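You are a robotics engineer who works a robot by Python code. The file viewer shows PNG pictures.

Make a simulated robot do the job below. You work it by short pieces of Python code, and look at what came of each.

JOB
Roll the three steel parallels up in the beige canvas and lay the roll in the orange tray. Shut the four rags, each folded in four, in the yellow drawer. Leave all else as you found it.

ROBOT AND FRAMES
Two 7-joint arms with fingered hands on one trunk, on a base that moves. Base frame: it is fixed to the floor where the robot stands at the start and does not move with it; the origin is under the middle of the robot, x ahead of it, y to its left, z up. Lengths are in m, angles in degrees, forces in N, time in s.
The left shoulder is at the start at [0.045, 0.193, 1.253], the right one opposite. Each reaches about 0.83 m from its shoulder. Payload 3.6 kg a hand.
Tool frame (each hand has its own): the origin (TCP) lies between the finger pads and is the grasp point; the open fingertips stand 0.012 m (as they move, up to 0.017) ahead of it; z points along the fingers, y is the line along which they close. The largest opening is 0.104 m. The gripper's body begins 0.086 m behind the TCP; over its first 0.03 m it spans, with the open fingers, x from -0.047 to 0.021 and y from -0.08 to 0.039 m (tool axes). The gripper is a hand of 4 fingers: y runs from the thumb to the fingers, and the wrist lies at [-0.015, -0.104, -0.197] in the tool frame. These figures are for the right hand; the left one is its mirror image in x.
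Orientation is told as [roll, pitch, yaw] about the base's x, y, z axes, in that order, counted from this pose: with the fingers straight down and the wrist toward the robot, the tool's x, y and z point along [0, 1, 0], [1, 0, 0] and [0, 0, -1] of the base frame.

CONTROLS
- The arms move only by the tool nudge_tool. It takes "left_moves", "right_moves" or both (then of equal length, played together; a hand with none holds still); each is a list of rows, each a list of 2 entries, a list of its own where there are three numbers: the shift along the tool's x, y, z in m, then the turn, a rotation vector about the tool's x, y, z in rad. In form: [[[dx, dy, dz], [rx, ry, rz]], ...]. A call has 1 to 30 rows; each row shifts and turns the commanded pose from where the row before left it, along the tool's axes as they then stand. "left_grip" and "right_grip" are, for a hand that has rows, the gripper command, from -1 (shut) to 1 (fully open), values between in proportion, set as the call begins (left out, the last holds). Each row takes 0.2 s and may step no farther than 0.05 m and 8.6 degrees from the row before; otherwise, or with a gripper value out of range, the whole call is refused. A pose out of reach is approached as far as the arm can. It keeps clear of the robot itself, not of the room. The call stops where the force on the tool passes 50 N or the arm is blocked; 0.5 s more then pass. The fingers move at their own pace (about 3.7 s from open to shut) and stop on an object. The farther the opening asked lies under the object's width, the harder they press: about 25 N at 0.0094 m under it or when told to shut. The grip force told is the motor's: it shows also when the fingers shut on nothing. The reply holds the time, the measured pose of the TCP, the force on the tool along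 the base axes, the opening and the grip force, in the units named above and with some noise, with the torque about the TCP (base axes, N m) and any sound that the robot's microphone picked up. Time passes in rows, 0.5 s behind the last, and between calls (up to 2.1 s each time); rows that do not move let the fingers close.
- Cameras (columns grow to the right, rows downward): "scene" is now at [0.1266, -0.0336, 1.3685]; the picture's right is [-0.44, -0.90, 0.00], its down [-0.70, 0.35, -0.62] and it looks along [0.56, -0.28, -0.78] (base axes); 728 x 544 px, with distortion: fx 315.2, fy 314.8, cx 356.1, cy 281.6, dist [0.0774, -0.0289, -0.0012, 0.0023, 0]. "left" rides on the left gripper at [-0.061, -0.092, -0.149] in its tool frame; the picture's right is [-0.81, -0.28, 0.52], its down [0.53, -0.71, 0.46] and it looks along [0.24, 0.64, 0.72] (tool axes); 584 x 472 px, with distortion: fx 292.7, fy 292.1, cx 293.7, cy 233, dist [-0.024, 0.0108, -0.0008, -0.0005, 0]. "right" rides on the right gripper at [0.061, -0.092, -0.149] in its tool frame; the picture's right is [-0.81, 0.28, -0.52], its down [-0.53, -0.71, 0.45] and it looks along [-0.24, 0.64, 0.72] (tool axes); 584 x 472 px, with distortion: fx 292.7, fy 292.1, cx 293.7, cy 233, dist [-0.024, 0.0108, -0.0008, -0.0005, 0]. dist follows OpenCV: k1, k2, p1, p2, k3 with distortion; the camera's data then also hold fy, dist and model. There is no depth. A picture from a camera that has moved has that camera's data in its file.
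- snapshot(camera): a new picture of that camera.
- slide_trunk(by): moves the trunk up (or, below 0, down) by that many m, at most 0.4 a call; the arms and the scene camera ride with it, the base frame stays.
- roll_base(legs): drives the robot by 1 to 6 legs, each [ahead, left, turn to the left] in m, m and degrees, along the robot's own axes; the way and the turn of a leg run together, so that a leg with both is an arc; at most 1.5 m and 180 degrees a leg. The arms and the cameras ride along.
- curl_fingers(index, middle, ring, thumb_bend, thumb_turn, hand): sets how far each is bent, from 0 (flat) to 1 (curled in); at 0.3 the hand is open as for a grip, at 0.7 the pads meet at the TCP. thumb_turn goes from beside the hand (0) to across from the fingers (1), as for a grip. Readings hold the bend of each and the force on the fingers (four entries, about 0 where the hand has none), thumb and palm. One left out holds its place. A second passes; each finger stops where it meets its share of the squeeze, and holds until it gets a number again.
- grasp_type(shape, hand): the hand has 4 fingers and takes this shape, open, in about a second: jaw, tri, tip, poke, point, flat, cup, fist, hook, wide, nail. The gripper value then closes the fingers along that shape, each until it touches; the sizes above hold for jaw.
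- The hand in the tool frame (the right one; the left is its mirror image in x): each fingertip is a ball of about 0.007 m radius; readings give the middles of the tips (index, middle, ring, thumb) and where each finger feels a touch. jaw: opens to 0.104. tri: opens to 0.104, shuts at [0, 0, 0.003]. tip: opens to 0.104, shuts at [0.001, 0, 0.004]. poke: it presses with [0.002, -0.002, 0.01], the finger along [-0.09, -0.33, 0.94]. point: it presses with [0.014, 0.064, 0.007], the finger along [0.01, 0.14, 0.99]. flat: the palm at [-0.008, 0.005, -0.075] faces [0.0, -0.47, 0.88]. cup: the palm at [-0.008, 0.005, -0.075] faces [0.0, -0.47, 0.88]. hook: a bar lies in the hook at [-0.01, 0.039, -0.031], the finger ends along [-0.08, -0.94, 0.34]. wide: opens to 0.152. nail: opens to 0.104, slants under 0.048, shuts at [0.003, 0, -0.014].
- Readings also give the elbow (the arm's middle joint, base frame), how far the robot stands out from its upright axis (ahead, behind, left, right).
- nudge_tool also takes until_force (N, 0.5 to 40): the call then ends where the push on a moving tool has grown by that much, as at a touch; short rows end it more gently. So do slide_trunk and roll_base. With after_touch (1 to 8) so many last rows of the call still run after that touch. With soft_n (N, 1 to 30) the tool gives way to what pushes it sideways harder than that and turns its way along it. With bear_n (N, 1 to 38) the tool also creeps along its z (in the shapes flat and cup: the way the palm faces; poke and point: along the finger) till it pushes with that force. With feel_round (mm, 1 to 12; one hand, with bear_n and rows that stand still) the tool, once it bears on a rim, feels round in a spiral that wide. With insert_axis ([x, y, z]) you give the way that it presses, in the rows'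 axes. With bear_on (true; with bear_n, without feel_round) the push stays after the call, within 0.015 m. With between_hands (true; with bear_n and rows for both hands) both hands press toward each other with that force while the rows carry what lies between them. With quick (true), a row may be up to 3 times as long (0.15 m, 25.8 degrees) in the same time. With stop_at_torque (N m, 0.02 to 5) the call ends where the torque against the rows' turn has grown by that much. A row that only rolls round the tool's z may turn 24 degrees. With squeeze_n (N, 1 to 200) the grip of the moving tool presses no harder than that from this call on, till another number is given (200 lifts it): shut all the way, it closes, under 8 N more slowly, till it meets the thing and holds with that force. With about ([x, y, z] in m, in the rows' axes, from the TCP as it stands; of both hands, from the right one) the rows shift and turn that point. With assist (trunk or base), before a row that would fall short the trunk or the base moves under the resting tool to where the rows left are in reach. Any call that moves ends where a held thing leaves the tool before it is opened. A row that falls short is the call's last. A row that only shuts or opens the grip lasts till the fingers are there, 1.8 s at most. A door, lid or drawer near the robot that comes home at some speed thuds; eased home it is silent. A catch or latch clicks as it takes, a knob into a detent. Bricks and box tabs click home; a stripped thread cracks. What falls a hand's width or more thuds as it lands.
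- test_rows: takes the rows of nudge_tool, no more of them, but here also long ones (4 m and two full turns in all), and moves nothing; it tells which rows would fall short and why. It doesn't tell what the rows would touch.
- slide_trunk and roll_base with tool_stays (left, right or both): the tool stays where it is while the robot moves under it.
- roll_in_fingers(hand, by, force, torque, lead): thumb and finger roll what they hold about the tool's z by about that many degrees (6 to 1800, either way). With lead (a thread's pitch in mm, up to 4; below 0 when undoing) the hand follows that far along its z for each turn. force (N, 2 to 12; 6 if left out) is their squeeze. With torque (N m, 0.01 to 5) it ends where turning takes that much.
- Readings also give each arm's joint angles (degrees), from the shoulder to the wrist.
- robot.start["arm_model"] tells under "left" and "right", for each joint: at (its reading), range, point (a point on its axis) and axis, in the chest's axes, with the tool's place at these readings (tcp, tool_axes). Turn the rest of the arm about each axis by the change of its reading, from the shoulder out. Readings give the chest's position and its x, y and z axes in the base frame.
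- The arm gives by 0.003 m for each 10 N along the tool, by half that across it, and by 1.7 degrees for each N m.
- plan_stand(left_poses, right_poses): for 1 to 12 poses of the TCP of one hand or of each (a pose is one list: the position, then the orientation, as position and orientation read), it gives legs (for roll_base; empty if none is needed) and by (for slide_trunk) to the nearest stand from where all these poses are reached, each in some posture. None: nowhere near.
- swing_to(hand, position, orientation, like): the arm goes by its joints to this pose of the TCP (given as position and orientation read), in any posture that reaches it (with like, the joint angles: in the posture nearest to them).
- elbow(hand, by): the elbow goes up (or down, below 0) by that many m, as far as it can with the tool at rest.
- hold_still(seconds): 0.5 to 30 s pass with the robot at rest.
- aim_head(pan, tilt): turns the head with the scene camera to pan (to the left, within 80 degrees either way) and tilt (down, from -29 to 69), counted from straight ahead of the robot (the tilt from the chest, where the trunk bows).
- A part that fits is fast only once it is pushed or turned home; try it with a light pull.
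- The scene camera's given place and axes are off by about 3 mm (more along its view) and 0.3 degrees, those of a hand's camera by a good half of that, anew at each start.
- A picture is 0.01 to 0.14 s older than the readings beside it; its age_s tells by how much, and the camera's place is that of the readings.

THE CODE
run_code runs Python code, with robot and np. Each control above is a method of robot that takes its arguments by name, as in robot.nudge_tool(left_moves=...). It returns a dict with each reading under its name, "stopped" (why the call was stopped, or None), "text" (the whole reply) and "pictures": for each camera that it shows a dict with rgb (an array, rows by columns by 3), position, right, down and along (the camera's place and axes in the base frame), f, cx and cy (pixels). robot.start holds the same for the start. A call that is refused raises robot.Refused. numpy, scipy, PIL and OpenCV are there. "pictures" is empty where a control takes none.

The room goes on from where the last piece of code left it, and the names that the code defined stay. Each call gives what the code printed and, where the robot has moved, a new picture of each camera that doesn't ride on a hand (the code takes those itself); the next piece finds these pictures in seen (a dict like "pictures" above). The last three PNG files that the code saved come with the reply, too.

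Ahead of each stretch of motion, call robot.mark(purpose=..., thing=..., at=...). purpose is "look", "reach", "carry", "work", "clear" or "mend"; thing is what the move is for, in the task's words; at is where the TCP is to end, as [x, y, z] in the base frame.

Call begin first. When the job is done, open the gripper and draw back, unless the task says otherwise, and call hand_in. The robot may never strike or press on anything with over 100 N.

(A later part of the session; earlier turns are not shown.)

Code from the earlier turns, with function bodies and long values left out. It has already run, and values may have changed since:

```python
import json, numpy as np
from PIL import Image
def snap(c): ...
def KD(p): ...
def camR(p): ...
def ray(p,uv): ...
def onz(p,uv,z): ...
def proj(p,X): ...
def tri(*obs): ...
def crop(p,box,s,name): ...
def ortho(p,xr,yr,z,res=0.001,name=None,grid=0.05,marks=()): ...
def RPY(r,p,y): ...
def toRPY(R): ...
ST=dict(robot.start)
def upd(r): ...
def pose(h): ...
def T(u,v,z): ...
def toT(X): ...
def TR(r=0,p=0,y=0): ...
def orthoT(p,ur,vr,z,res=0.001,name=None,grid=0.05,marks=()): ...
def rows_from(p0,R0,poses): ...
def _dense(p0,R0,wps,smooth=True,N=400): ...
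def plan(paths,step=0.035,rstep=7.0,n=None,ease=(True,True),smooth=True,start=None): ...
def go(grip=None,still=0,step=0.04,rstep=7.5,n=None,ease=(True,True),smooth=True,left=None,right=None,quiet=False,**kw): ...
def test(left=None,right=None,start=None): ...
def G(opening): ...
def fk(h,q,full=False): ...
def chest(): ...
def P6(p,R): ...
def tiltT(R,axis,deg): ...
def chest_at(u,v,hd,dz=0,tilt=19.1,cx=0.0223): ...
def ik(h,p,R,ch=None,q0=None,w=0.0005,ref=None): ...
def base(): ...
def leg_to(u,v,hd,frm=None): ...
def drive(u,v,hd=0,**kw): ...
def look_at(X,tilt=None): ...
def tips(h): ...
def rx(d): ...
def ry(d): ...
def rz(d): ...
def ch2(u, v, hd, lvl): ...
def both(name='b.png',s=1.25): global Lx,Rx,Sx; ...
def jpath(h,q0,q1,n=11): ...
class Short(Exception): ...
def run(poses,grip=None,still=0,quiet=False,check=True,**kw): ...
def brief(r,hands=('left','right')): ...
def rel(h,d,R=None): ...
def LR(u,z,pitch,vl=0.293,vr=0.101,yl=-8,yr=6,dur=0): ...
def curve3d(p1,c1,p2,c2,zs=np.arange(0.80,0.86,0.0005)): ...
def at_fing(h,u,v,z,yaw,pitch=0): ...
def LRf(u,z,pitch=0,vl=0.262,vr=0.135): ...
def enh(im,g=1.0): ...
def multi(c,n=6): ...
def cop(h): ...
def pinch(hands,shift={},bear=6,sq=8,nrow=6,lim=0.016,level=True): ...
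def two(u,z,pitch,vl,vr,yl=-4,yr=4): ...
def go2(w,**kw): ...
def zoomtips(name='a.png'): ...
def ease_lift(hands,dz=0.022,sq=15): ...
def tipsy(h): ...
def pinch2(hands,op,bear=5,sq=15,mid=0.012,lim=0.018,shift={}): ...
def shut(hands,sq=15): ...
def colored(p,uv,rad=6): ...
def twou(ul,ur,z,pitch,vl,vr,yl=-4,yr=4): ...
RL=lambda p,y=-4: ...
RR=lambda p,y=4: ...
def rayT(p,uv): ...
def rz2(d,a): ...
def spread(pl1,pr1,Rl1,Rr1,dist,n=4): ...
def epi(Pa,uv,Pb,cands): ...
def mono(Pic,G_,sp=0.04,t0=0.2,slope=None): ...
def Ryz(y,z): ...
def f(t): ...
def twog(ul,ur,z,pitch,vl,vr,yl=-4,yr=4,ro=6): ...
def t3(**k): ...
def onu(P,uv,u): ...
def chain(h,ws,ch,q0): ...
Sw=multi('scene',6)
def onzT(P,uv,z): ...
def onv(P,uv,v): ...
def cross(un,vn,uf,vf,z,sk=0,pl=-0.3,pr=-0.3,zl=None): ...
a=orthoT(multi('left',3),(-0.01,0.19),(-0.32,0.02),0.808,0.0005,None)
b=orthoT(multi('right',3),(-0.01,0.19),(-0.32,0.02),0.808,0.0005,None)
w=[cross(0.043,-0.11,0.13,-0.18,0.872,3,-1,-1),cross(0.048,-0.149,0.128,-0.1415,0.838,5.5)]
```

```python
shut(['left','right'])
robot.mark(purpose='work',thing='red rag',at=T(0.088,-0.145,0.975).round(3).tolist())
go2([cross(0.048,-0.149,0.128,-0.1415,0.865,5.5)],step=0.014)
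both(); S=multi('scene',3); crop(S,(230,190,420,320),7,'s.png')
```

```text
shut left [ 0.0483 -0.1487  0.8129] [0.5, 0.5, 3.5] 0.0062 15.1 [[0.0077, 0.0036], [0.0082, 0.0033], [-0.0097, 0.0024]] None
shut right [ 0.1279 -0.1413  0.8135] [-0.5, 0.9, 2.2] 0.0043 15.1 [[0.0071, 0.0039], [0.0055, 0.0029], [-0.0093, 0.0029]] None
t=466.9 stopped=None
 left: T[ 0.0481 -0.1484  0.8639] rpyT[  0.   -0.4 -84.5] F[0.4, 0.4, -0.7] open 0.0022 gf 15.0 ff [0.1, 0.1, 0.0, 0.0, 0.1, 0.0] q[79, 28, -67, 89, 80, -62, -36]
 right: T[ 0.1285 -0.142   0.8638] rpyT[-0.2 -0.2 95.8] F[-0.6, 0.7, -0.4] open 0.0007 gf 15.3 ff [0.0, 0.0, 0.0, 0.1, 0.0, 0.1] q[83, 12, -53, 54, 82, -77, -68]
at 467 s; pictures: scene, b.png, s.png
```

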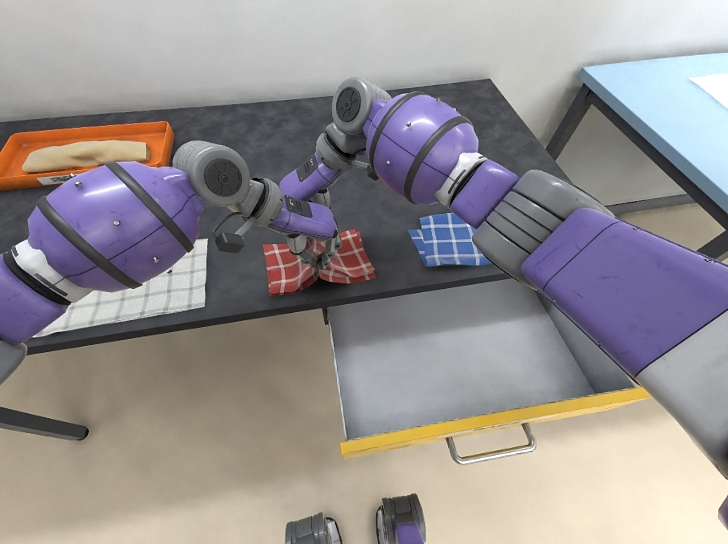

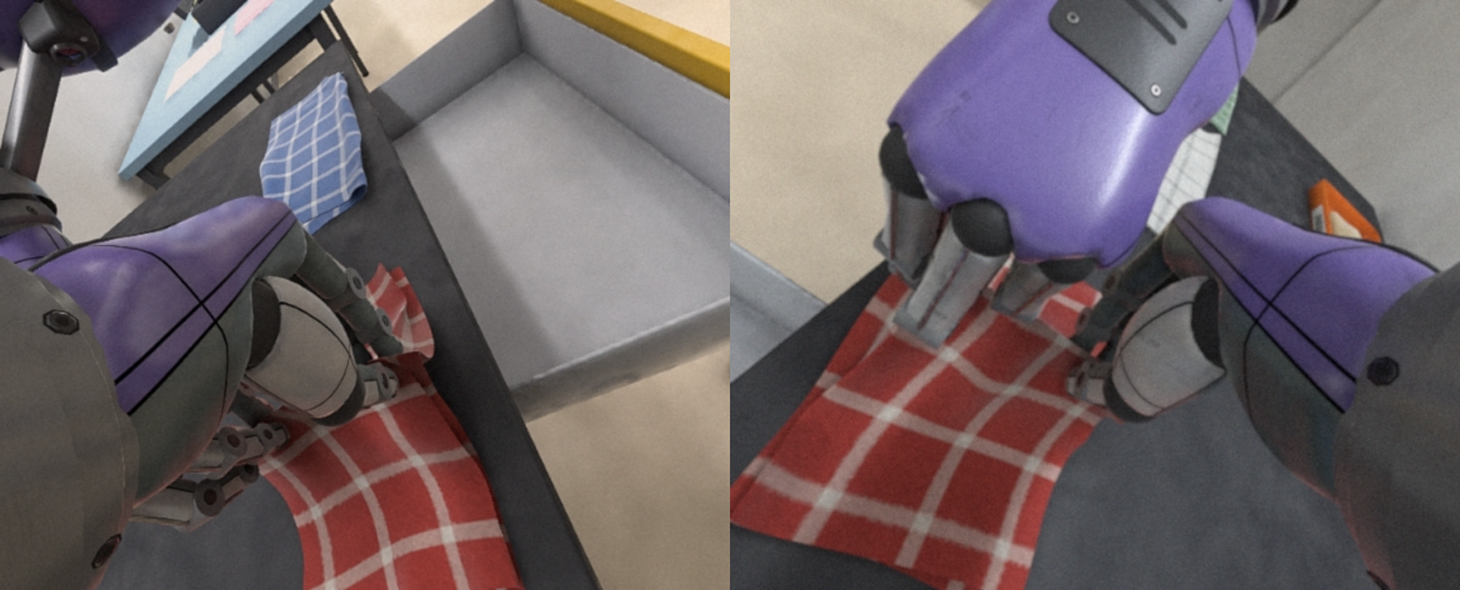

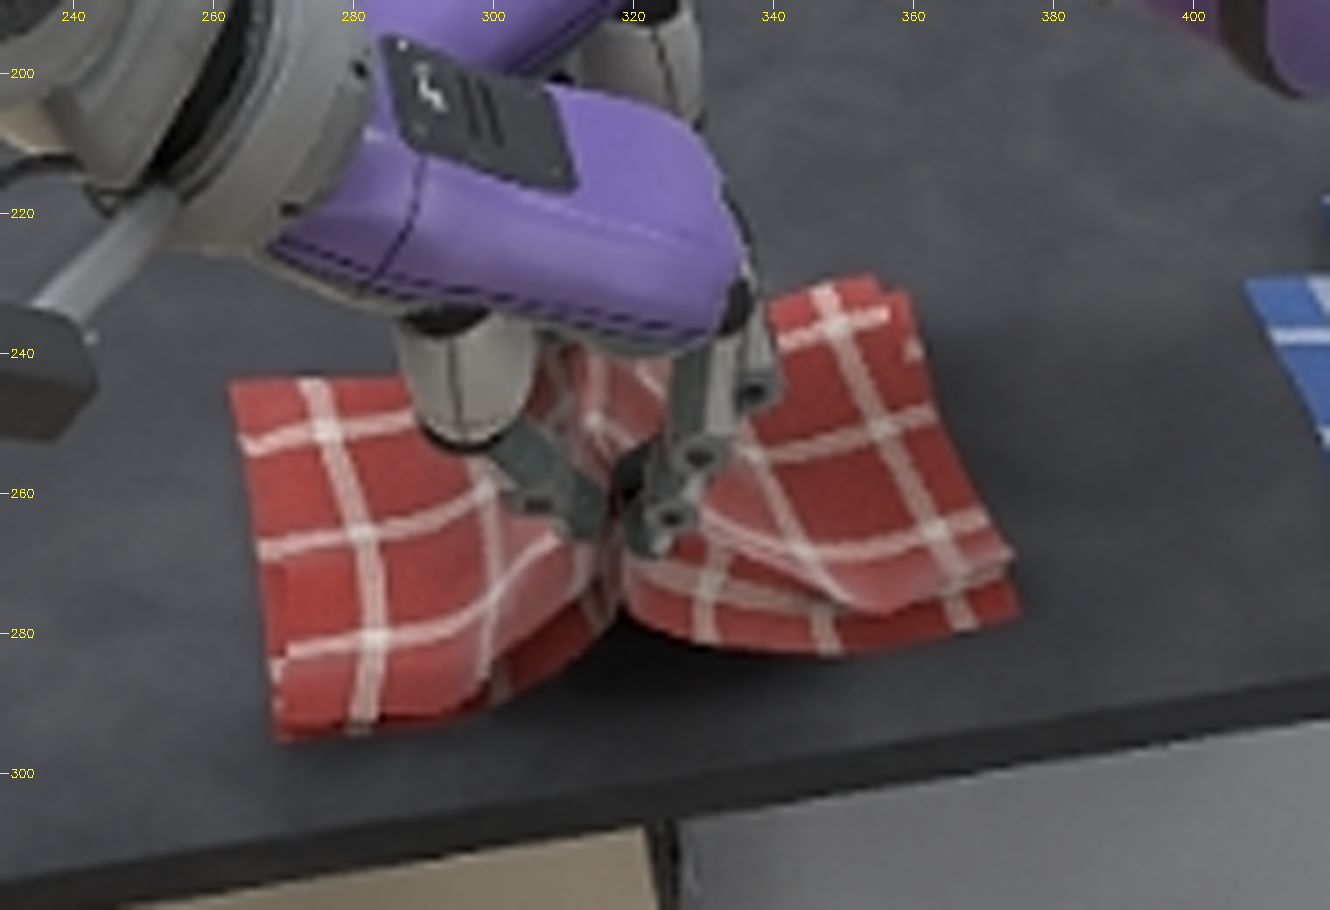

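```python
go2([cross(0.048,-0.146,0.128,-0.145,0.975,0)],step=0.02)
both(); S=multi('scene',3); crop(S,(230,150,420,320),6,'s.png')
```

```text
t=468.7 stopped=None
 left: T[ 0.0472 -0.1468  0.9748] rpyT[  0.   -0.3 -89.9] F[0.5, 0.4, -0.7] open 0.0022 gf 15.1 ff [0.0, 0.0, 0.0, 0.0, 0.1, 0.0] q[90, 29, -63, 93, 89, -74, -34]
 right: T[ 0.1282 -0.145   0.9747] rpyT[ 0.5 -0.4 89.9] F[-0.5, 0.6, -0.6] open 0.0007 gf 14.9 ff [0.1, 0.0, 0.0, 0.0, 0.1, 0.0] q[90, 16, -51, 67, 84, -84, -50]
at 470 s; pictures: scene, b.png, s.png
```

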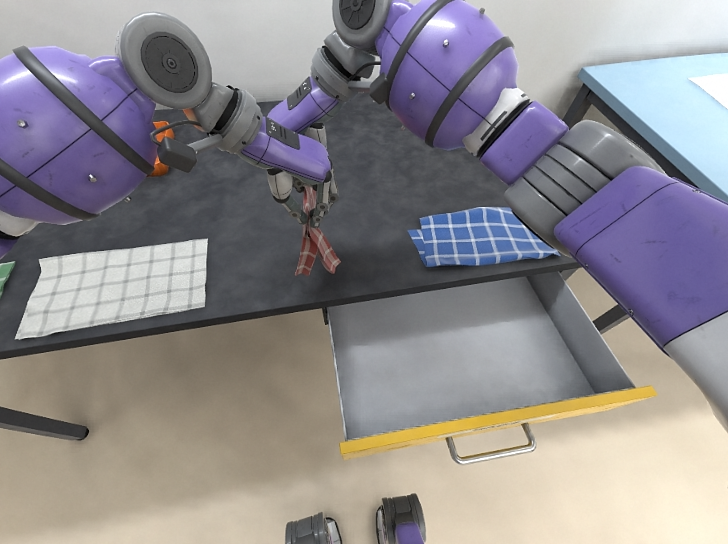

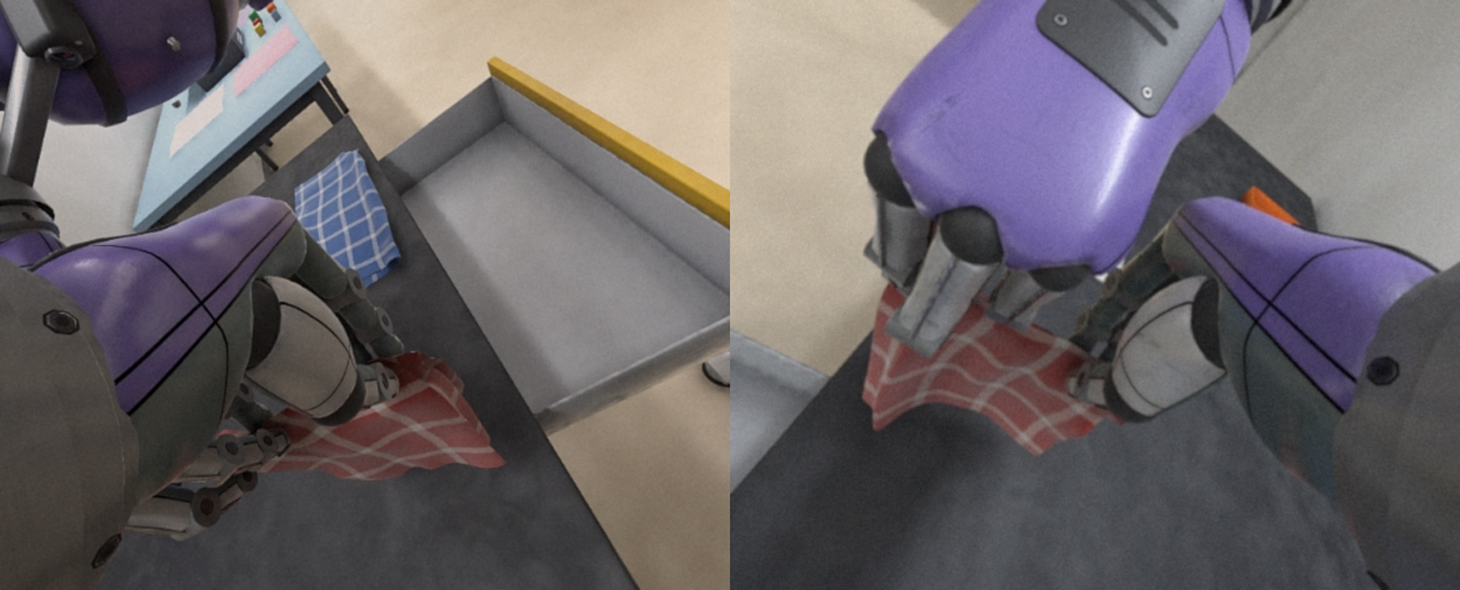

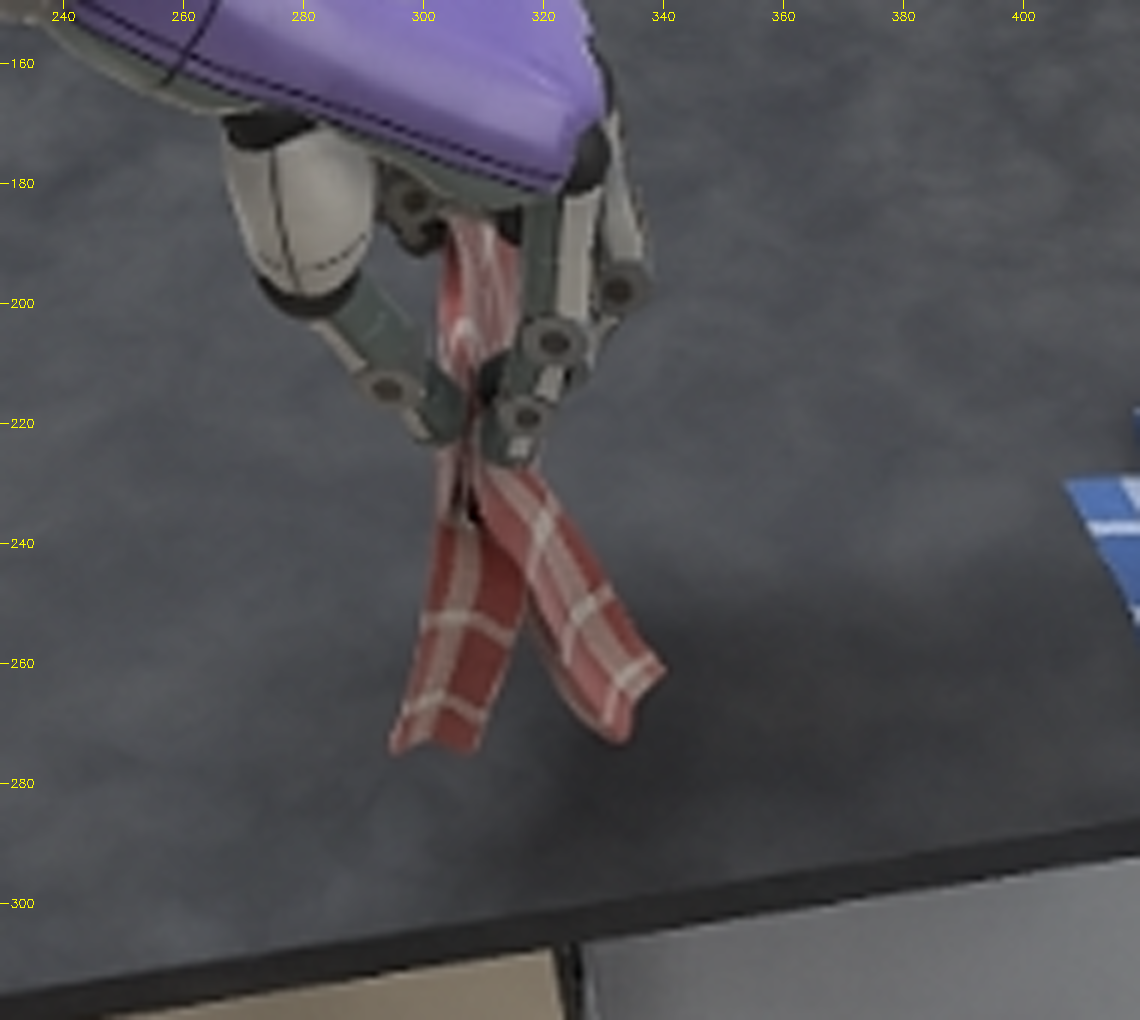

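```python
for z in(0.72,0.76,0.80): print('side table',onzT(Sw,(711,189),z),onzT(Sw,(550,35),z))
def laypath(un,uf,side,dz=0,sk=0,vend=None):
    s=1 if side=='L' else -1; vw=-0.15 if side=='L' else -0.647
    P=[(vw+s*0.035,0.85),(vw+s*0.005,0.80),(vw-s*0.045,0.765+dz*0.3),(vw-s*0.10,0.715+dz*0.7),((vw-s*0.175) if vend is None else vend,0.674+dz)]
    return [cross(un,v,uf,v,z,sk) for v,z in P]
for bv in(-0.145,-0.23):
    ch=ch2(-0.441,bv,0,-0.035)
    w=[cross(-0.13,-0.115,-0.05,-0.115,0.955)]+laypath(-0.155,-0.075,'L')
    print(bv); print(chain('left',[a for a,b in w],ch,None)); print(chain('right',[b for a,b in w],ch,None))
test(left=[a for a,b in w],right=[b for a,b in w])
```

```text
side table [ 0.0287 -1.1669  0.72  ] [ 0.8603 -1.1844  0.72  ]
side table [-0.0001 -1.1003  0.76  ] [ 0.7757 -1.1165  0.76  ]
side table [-0.0289 -1.0336  0.8   ] [ 0.6912 -1.0486  0.8   ]
-0.145
[([76, 48, -64, 134, 78, -68, -12], 0.0, 0.0), ([63, 49, -72, 130, 63, -57, -18], 0.0, 0.0), ([59, 42, -76, 122, 56, -54, -18], 0.0, 0.0), ([57, 31, -78, 113, 50, -53, -17], 0.0, 0.0), ([54, 20, -81, 98, 46, -49, -19], 0.0, 0.0), ([53, 5, -83, 78, 44, -44, -21], 0.0, 0.0)]
[([72, 27, -53, 114, 74, -80, -20], 0.0, 0.0), ([60, 29, -60, 111, 64, -69, -27], 0.0, 0.0), ([56, 33, -60, 107, 65, -63, -35], 0.0, 0.0), ([52, 39, -59, 104, 70, -58, -45], 0.0, 0.0), ([47, 43, -57, 95, 78, -53, -61], 0.0, 0.0), ([43, 46, -53, 84, 89, -53, -80], 0.0, 0.0)]
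-0.23
[([70, 65, -56, 135, 91, -64, -29], 0.0, 0.0), ([56, 65, -65, 131, 76, -52, -35], 0.0, 0.0), ([53, 56, -68, 125, 67, -50, -34], 0.0, 0.0), ([51, 45, -71, 118, 59, -51, -30], 0.0, 0.0), ([49, 34, -74, 106, 52, -49, -29], 0.0, 0.0), ([48, 19, -76, 91, 47, -46, -29], 0.0, 0.0)]
[([75, 13, -58, 105, 66, -80, -15], 0.0, 0.0), ([64, 15, -65, 103, 58, -70, -20], 0.0, 0.0), ([60, 20, -66, 100, 58, -63, -27], 0.0, 0.0), ([56, 27, -65, 99, 62, -58, -35], 0.0, 0.0), ([52, 33, -64, 94, 68, -52, -48], 0.0, 0.0), ([48, 39, -61, 87, 79, -49, -66], 0.0, 0.0)]
every row is in reach
at 470 s; pictures: scene
```

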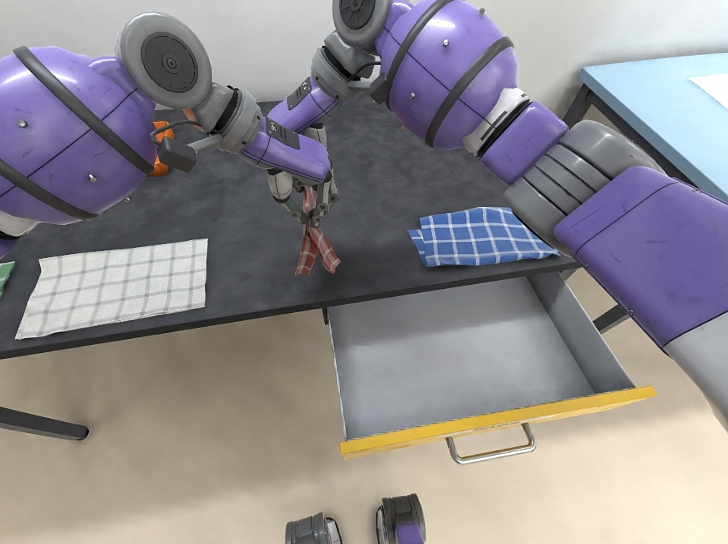

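```python
def laypath(un,uf,side,dz=0,sk=0,dend=0.172):
    s=1 if side=='L' else -1; vw=-0.15 if side=='L' else -0.647
    P=[(vw+s*0.06,0.865),(vw+s*0.02,0.805),(vw-s*0.045,0.765+dz*0.3),(vw-s*0.10,0.715+dz*0.7),(vw-s*dend,0.676+dz)]
    return [cross(un,v,uf,v,z,sk) for v,z in P]
robot.mark(purpose='carry',thing='red rag',at=T(-0.115,-0.322,0.676).round(3).tolist())
w=[cross(-0.125,-0.10,-0.045,-0.10,0.958)]+laypath(-0.155,-0.075,'L')
go2(w,step=0.024)
both(); S=multi('scene',3); crop(S,(320,270,540,450),6,'s.png')
```

```text
t=475.5 stopped=None
 left: T[-0.1561 -0.3207  0.6765] rpyT[ -0.3  -0.3 -90.5] F[1.1, 0.8, 1.7] open 0.0022 gf 15.2 ff [0.0, 0.1, 0.0, 0.1, 0.0, 0.0] q[54, 6, -82, 81, 43, -46, -21]
 right: T[-0.0744 -0.3215  0.6745] rpyT[-0.2 -0.4 89.9] F[-1.0, 1.1, 0.5] open 0.0007 gf 14.9 ff [0.1, 0.0, 0.1, 0.0, 0.0, 0.1] q[45, 48, -56, 86, 90, -50, -78]
at 476 s; pictures: scene, b.png, s.png
```

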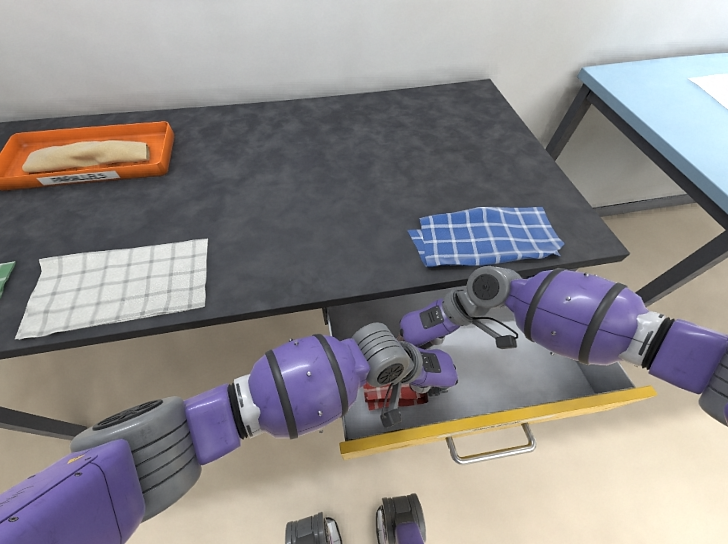

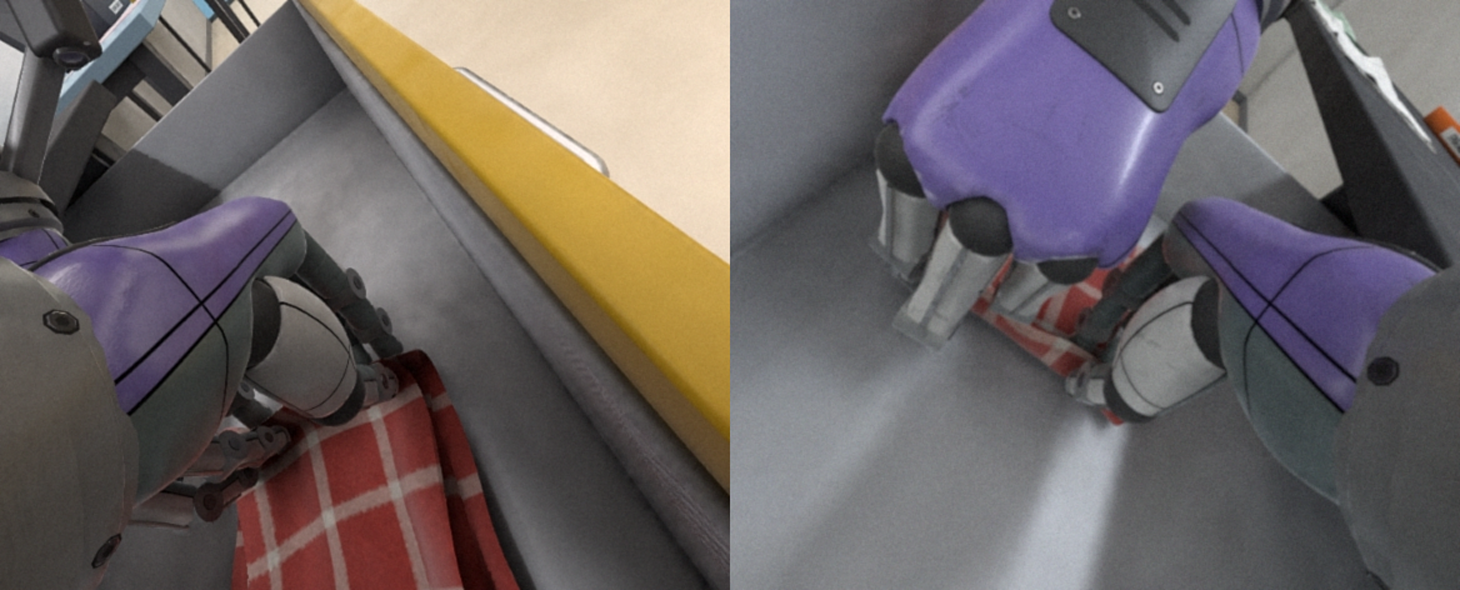

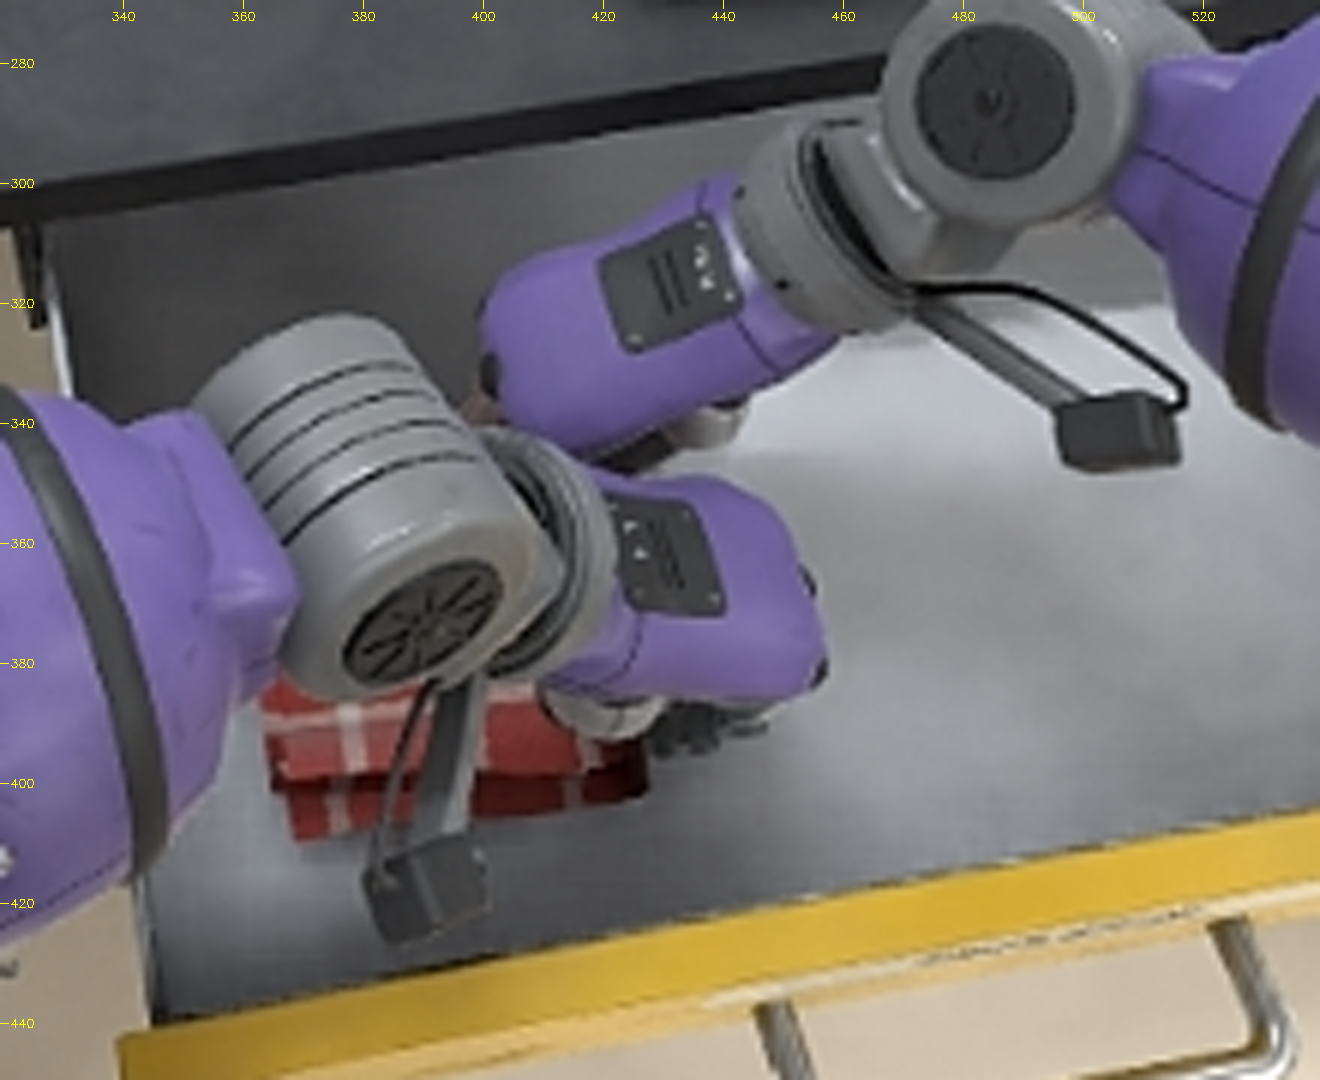

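```python
robot.mark(purpose='clear',thing='red rag',at=T(-0.11,-0.40,0.90).round(3).tolist())
go2([cross(-0.155,-0.326,-0.075,-0.326,0.682)],n=4,grip=G(0.028))
go2([cross(-0.155,-0.35,-0.075,-0.35,0.695),cross(-0.155,-0.36,-0.075,-0.37,0.76),(( T(-0.14,-0.22,0.885),TR(0,0,-80)),(T(-0.06,-0.42,0.885),TR(0,0,80)))],step=0.03)
both(); S=multi('scene',3); crop(S,(320,270,540,450),6,'s.png')
```

```text
t=476.8 stopped=None
 left: T[-0.1551 -0.3255  0.6807] rpyT[  0.2  -0.4 -89.9] F[0.0, 0.8, -0.7] open 0.0269 gf 0.2 ff [0.0, 0.0, 0.0, 0.1, 0.0, 0.0] q[54, 5, -82, 81, 42, -46, -19]
 right: T[-0.0746 -0.3251  0.6821] rpyT[-0.2 -0.3 89.9] F[-0.2, 0.7, -0.1] open 0.03 gf 0.0 ff [0.1, 0.0, 0.1, 0.0, 0.0, 0.0] q[45, 50, -56, 88, 90, -50, -78]
t=479.3 stopped=None
 left: T[-0.141  -0.2206  0.8856] rpyT[  0.    0.  -79.9] F[0.1, 0.5, -0.5] open 0.0269 gf 0.0 ff [0.0, 0.0, 0.0, 0.0, 0.0, 0.0] q[62, 24, -67, 128, 46, -77, 4]
 right: T[-0.0601 -0.4206  0.8854] rpyT[-0.1 -0.2 79.9] F[-0.1, 0.7, -0.2] open 0.03 gf 0.1 ff [0.0, 0.1, 0.1, 0.0, 0.0, 0.0] q[50, 78, -43, 110, 108, -58, -64]
at 479 s; pictures: scene, b.png, s.png
```

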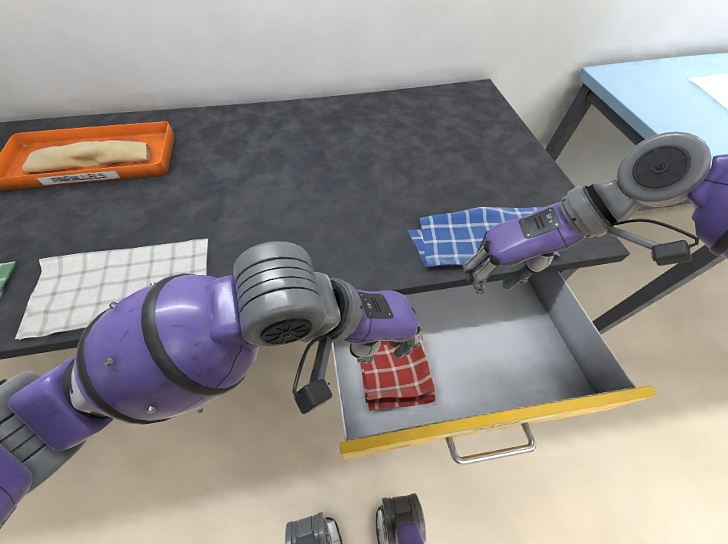

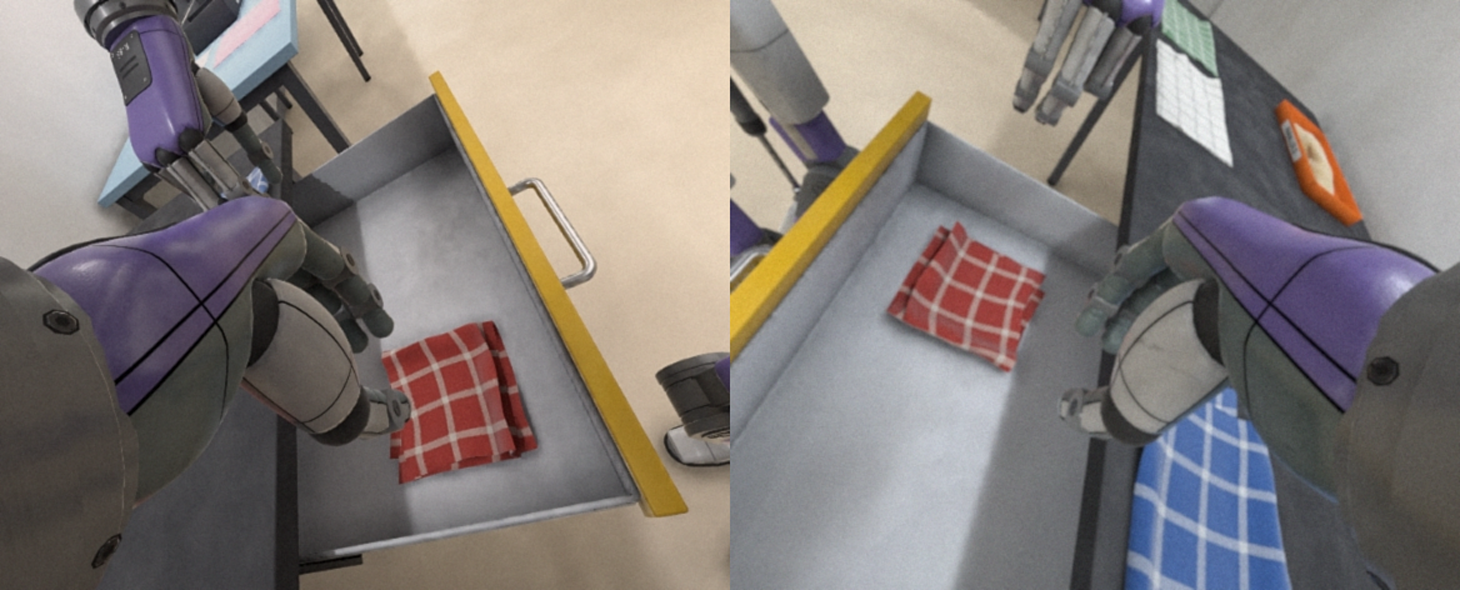

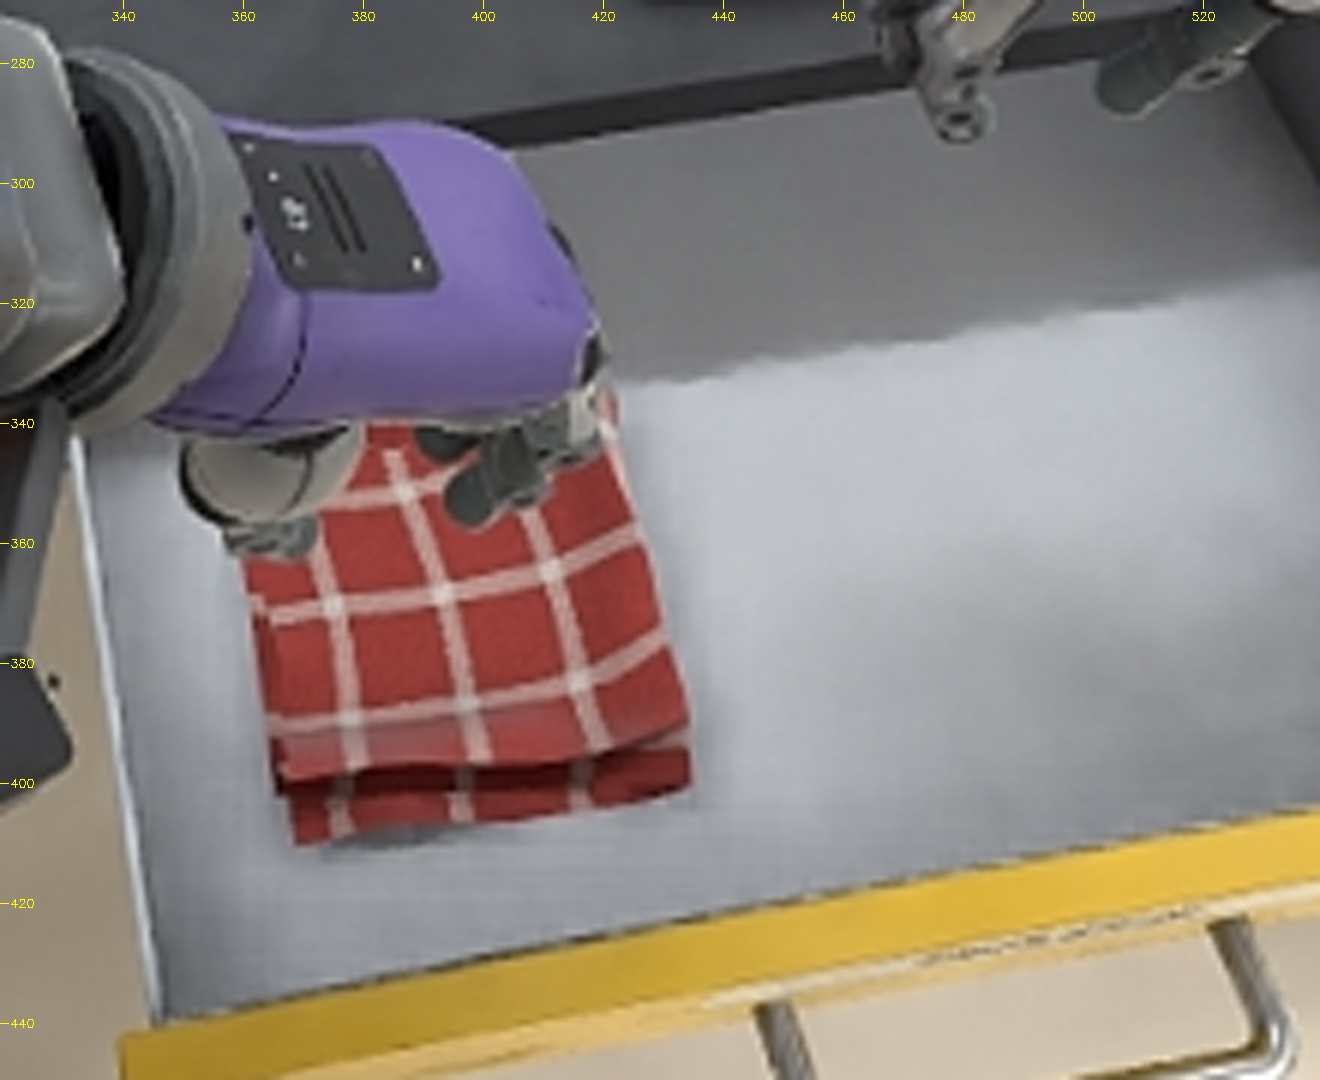

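```python
Lw=multi('left',4); Rw=multi('right',4); Sw=multi('scene',4)
a=crop(Lw,(290,240,450,400),4,None); b=crop(Rw,(110,160,270,320),4,None); Image.fromarray(np.hstack([a,b])).save('a.png')
robot.mark(purpose='reach',thing='blue rag',at=T(0.095,-0.50,0.8125).round(3).tolist())
drive(-0.445,-0.50,0)
look_at(T(0.03,-0.48,0.80))
S=multi('scene',6)
orthoT(S,(-0.03,0.22),(-0.70,-0.30),0.806,0.0004,'s.png'); both()
```

```text
t=483.1 stopped=None
 left: T[-0.1469 -0.5825  0.8854] rpyT[  0.    0.1 -80.4] F[0.0, 0.7, -0.5] open 0.0269 gf 0.1 ff [0.0, 0.1, 0.1, 0.0, 0.0, 0.0] q[62, 24, -67, 128, 46, -77, 4]
 right: T[-0.0678 -0.7824  0.8851] rpyT[-0.1 -0.1 79.6] F[0.1, 0.6, -0.2] open 0.03 gf 0.2 ff [0.0, 0.0, 0.0, 0.1, 0.0, 0.0] q[50, 78, -43, 110, 108, -58, -64]
base [-0.444 -0.503 -0.26 ] out [0.43, 0.26, 0.36, 0.56]
head [4.2, 57.4]
at 484 s; pictures: scene, a.png, s.png, b.png
```

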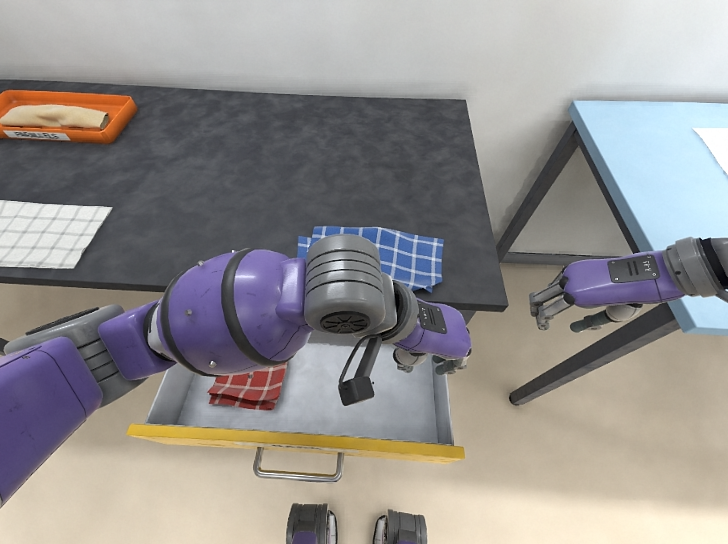

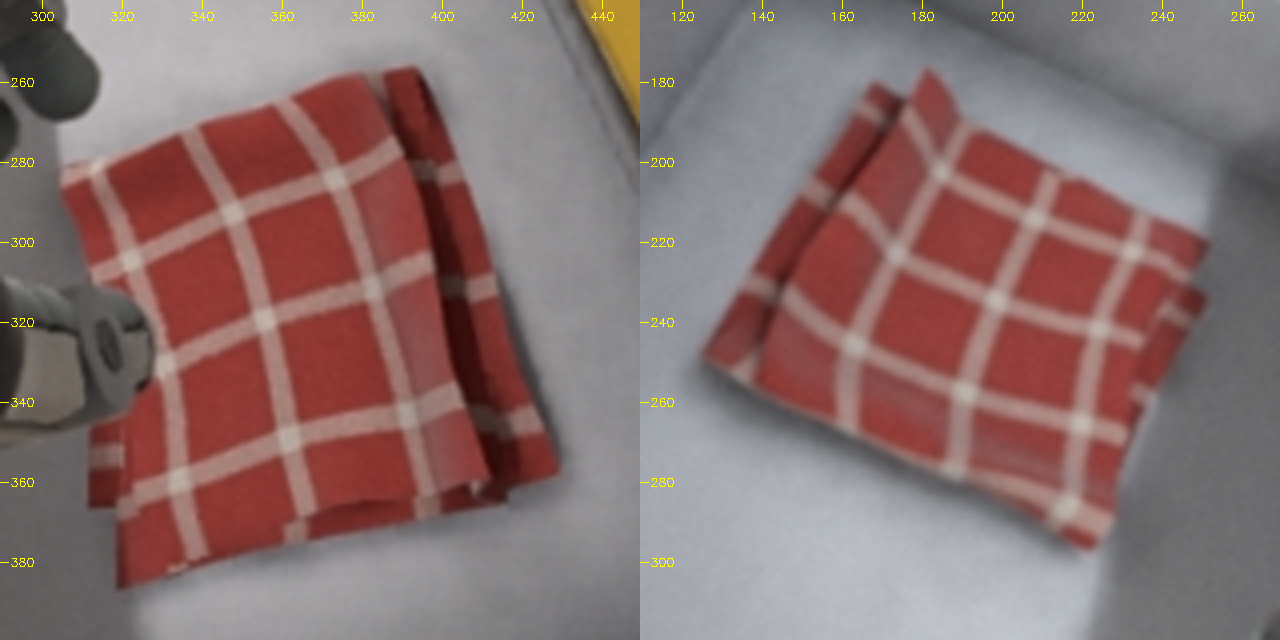

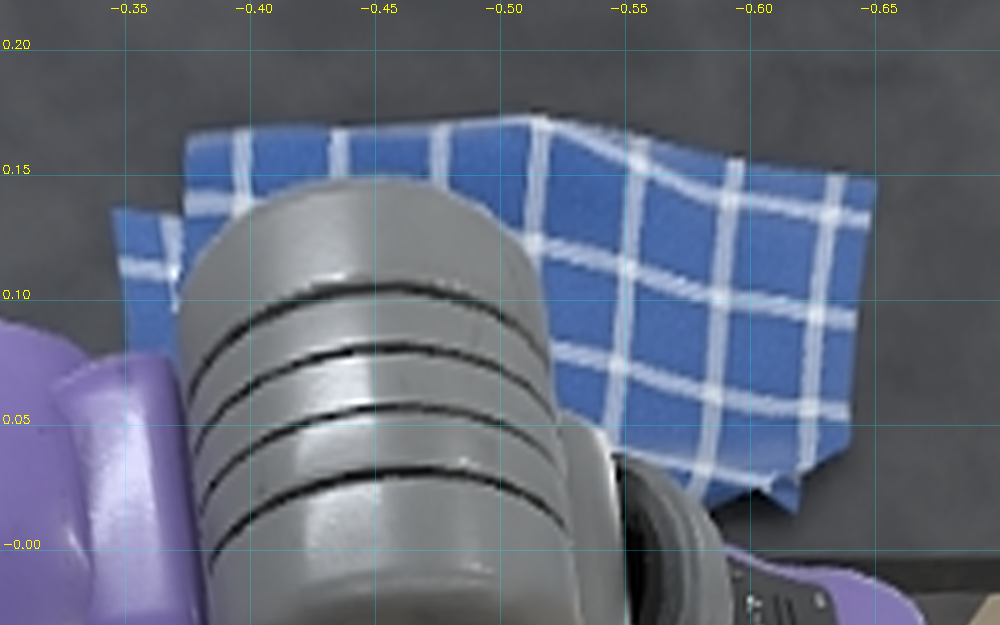

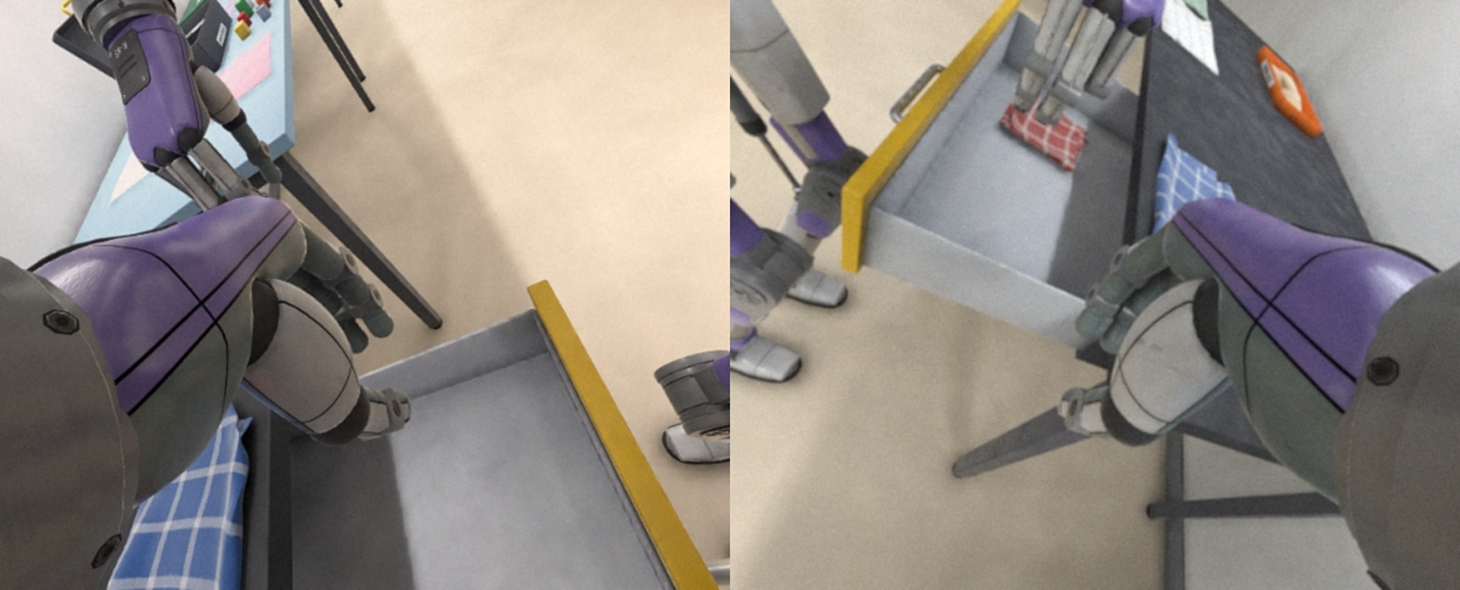

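```python
for n,(l,r_) in {'c11':((362,349),(208,214)),'c12':((356,319),(199,234)),'c13':((348,293),(191,258)),'n1':((391,343),(185,202)),'n3':((373,284),(163,246)),'f1':((335,360),(233,222)),'f3':((322,304),(220,266)),'cornerFL':((319,386),(252,219)),'cornerNL':((429,356),(168,180)),'cornerNR':((393,256),(125,248)),'cornerFR':((305,284),(222,297))}.items(): print(n,t3(L=l,R=r_))
w=[((T(-0.03,-0.50,0.885),TR(0,0,-86)),(T(0.09,-0.62,0.88),TR(0,0,85))),cross(0.048,-0.498,0.126,-0.501,0.845,-2)]
go2(w,step=0.035,rstep=6,grip=G(0.04))
tq0={h:np.array(ST[h+'_wrist_torque']) for h in('left','right')}
go2([cross(0.048,-0.498,0.126,-0.501,0.8135,-2)],step=0.014)
both(); zoomtips()
```

```text
c11 (array([-0.1017, -0.2306,  0.6584]), [0.0005, 0.0005])
c12 (array([-0.1033, -0.2694,  0.6577]), [0.0009, 0.0009])
c13 (array([-0.1011, -0.3088,  0.656 ]), [0.0008, 0.0008])
n1 (array([-0.1389, -0.2281,  0.6589]), [0.0006, 0.0006])
n3 (array([-0.1399, -0.308 ,  0.658 ]), [0.0003, 0.0003])
f1 (array([-0.0625, -0.2261,  0.6596]), [0.0011, 0.0011])
f3 (array([-0.0599, -0.3053,  0.6584]), [0.0005, 0.0005])
cornerFL (array([-0.0327, -0.2015,  0.6562]), [0.0005, 0.0005])
cornerNL (array([-0.1745, -0.2039,  0.6586]), [0.0013, 0.0013])
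cornerNR (array([-0.1783, -0.3328,  0.6653]), [0.0008, 0.0008])
cornerFR (array([-0.0412, -0.3465,  0.6578]), [0.0025, 0.0025])
t=487.2 stopped=None
 left: T[ 0.0478 -0.4985  0.8453] rpyT[  0.2  -0.4 -91.9] F[-0.3, 0.5, -0.5] open 0.037 gf 0.0 ff [0.1, 0.0, 0.0, 0.1, 0.1, 0.0] q[73, 24, -58, 82, 80, -70, -50]
 right: T[ 0.1267 -0.5011  0.8452] rpyT[-0.1  0.  87.8] F[-0.2, 0.5, -0.1] open 0.0409 gf 0.1 ff [0.0, 0.0, 0.0, 0.0, 0.1, 0.0] q[82, 13, -57, 55, 82, -70, -61]
t=488.5 stopped=None
 left: T[ 0.0481 -0.4978  0.8136] rpyT[  0.1  -0.4 -92. ] F[0.1, 0.5, 0.3] open 0.0372 gf 0.1 ff [0.0, 0.0, 0.1, 0.1, 0.1, 0.0] q[71, 23, -58, 78, 79, -67, -54]
 right: T[ 0.1259 -0.5011  0.8137] rpyT[ 0.  -0.5 87.8] F[-0.2, 0.5, 1.3] open 0.041 gf 0.1 ff [0.0, 0.1, 0.0, 0.0, 0.1, 0.1] q[80, 11, -56, 49, 82, -67, -66]
at 488 s; pictures: scene, b.png, a.png
```

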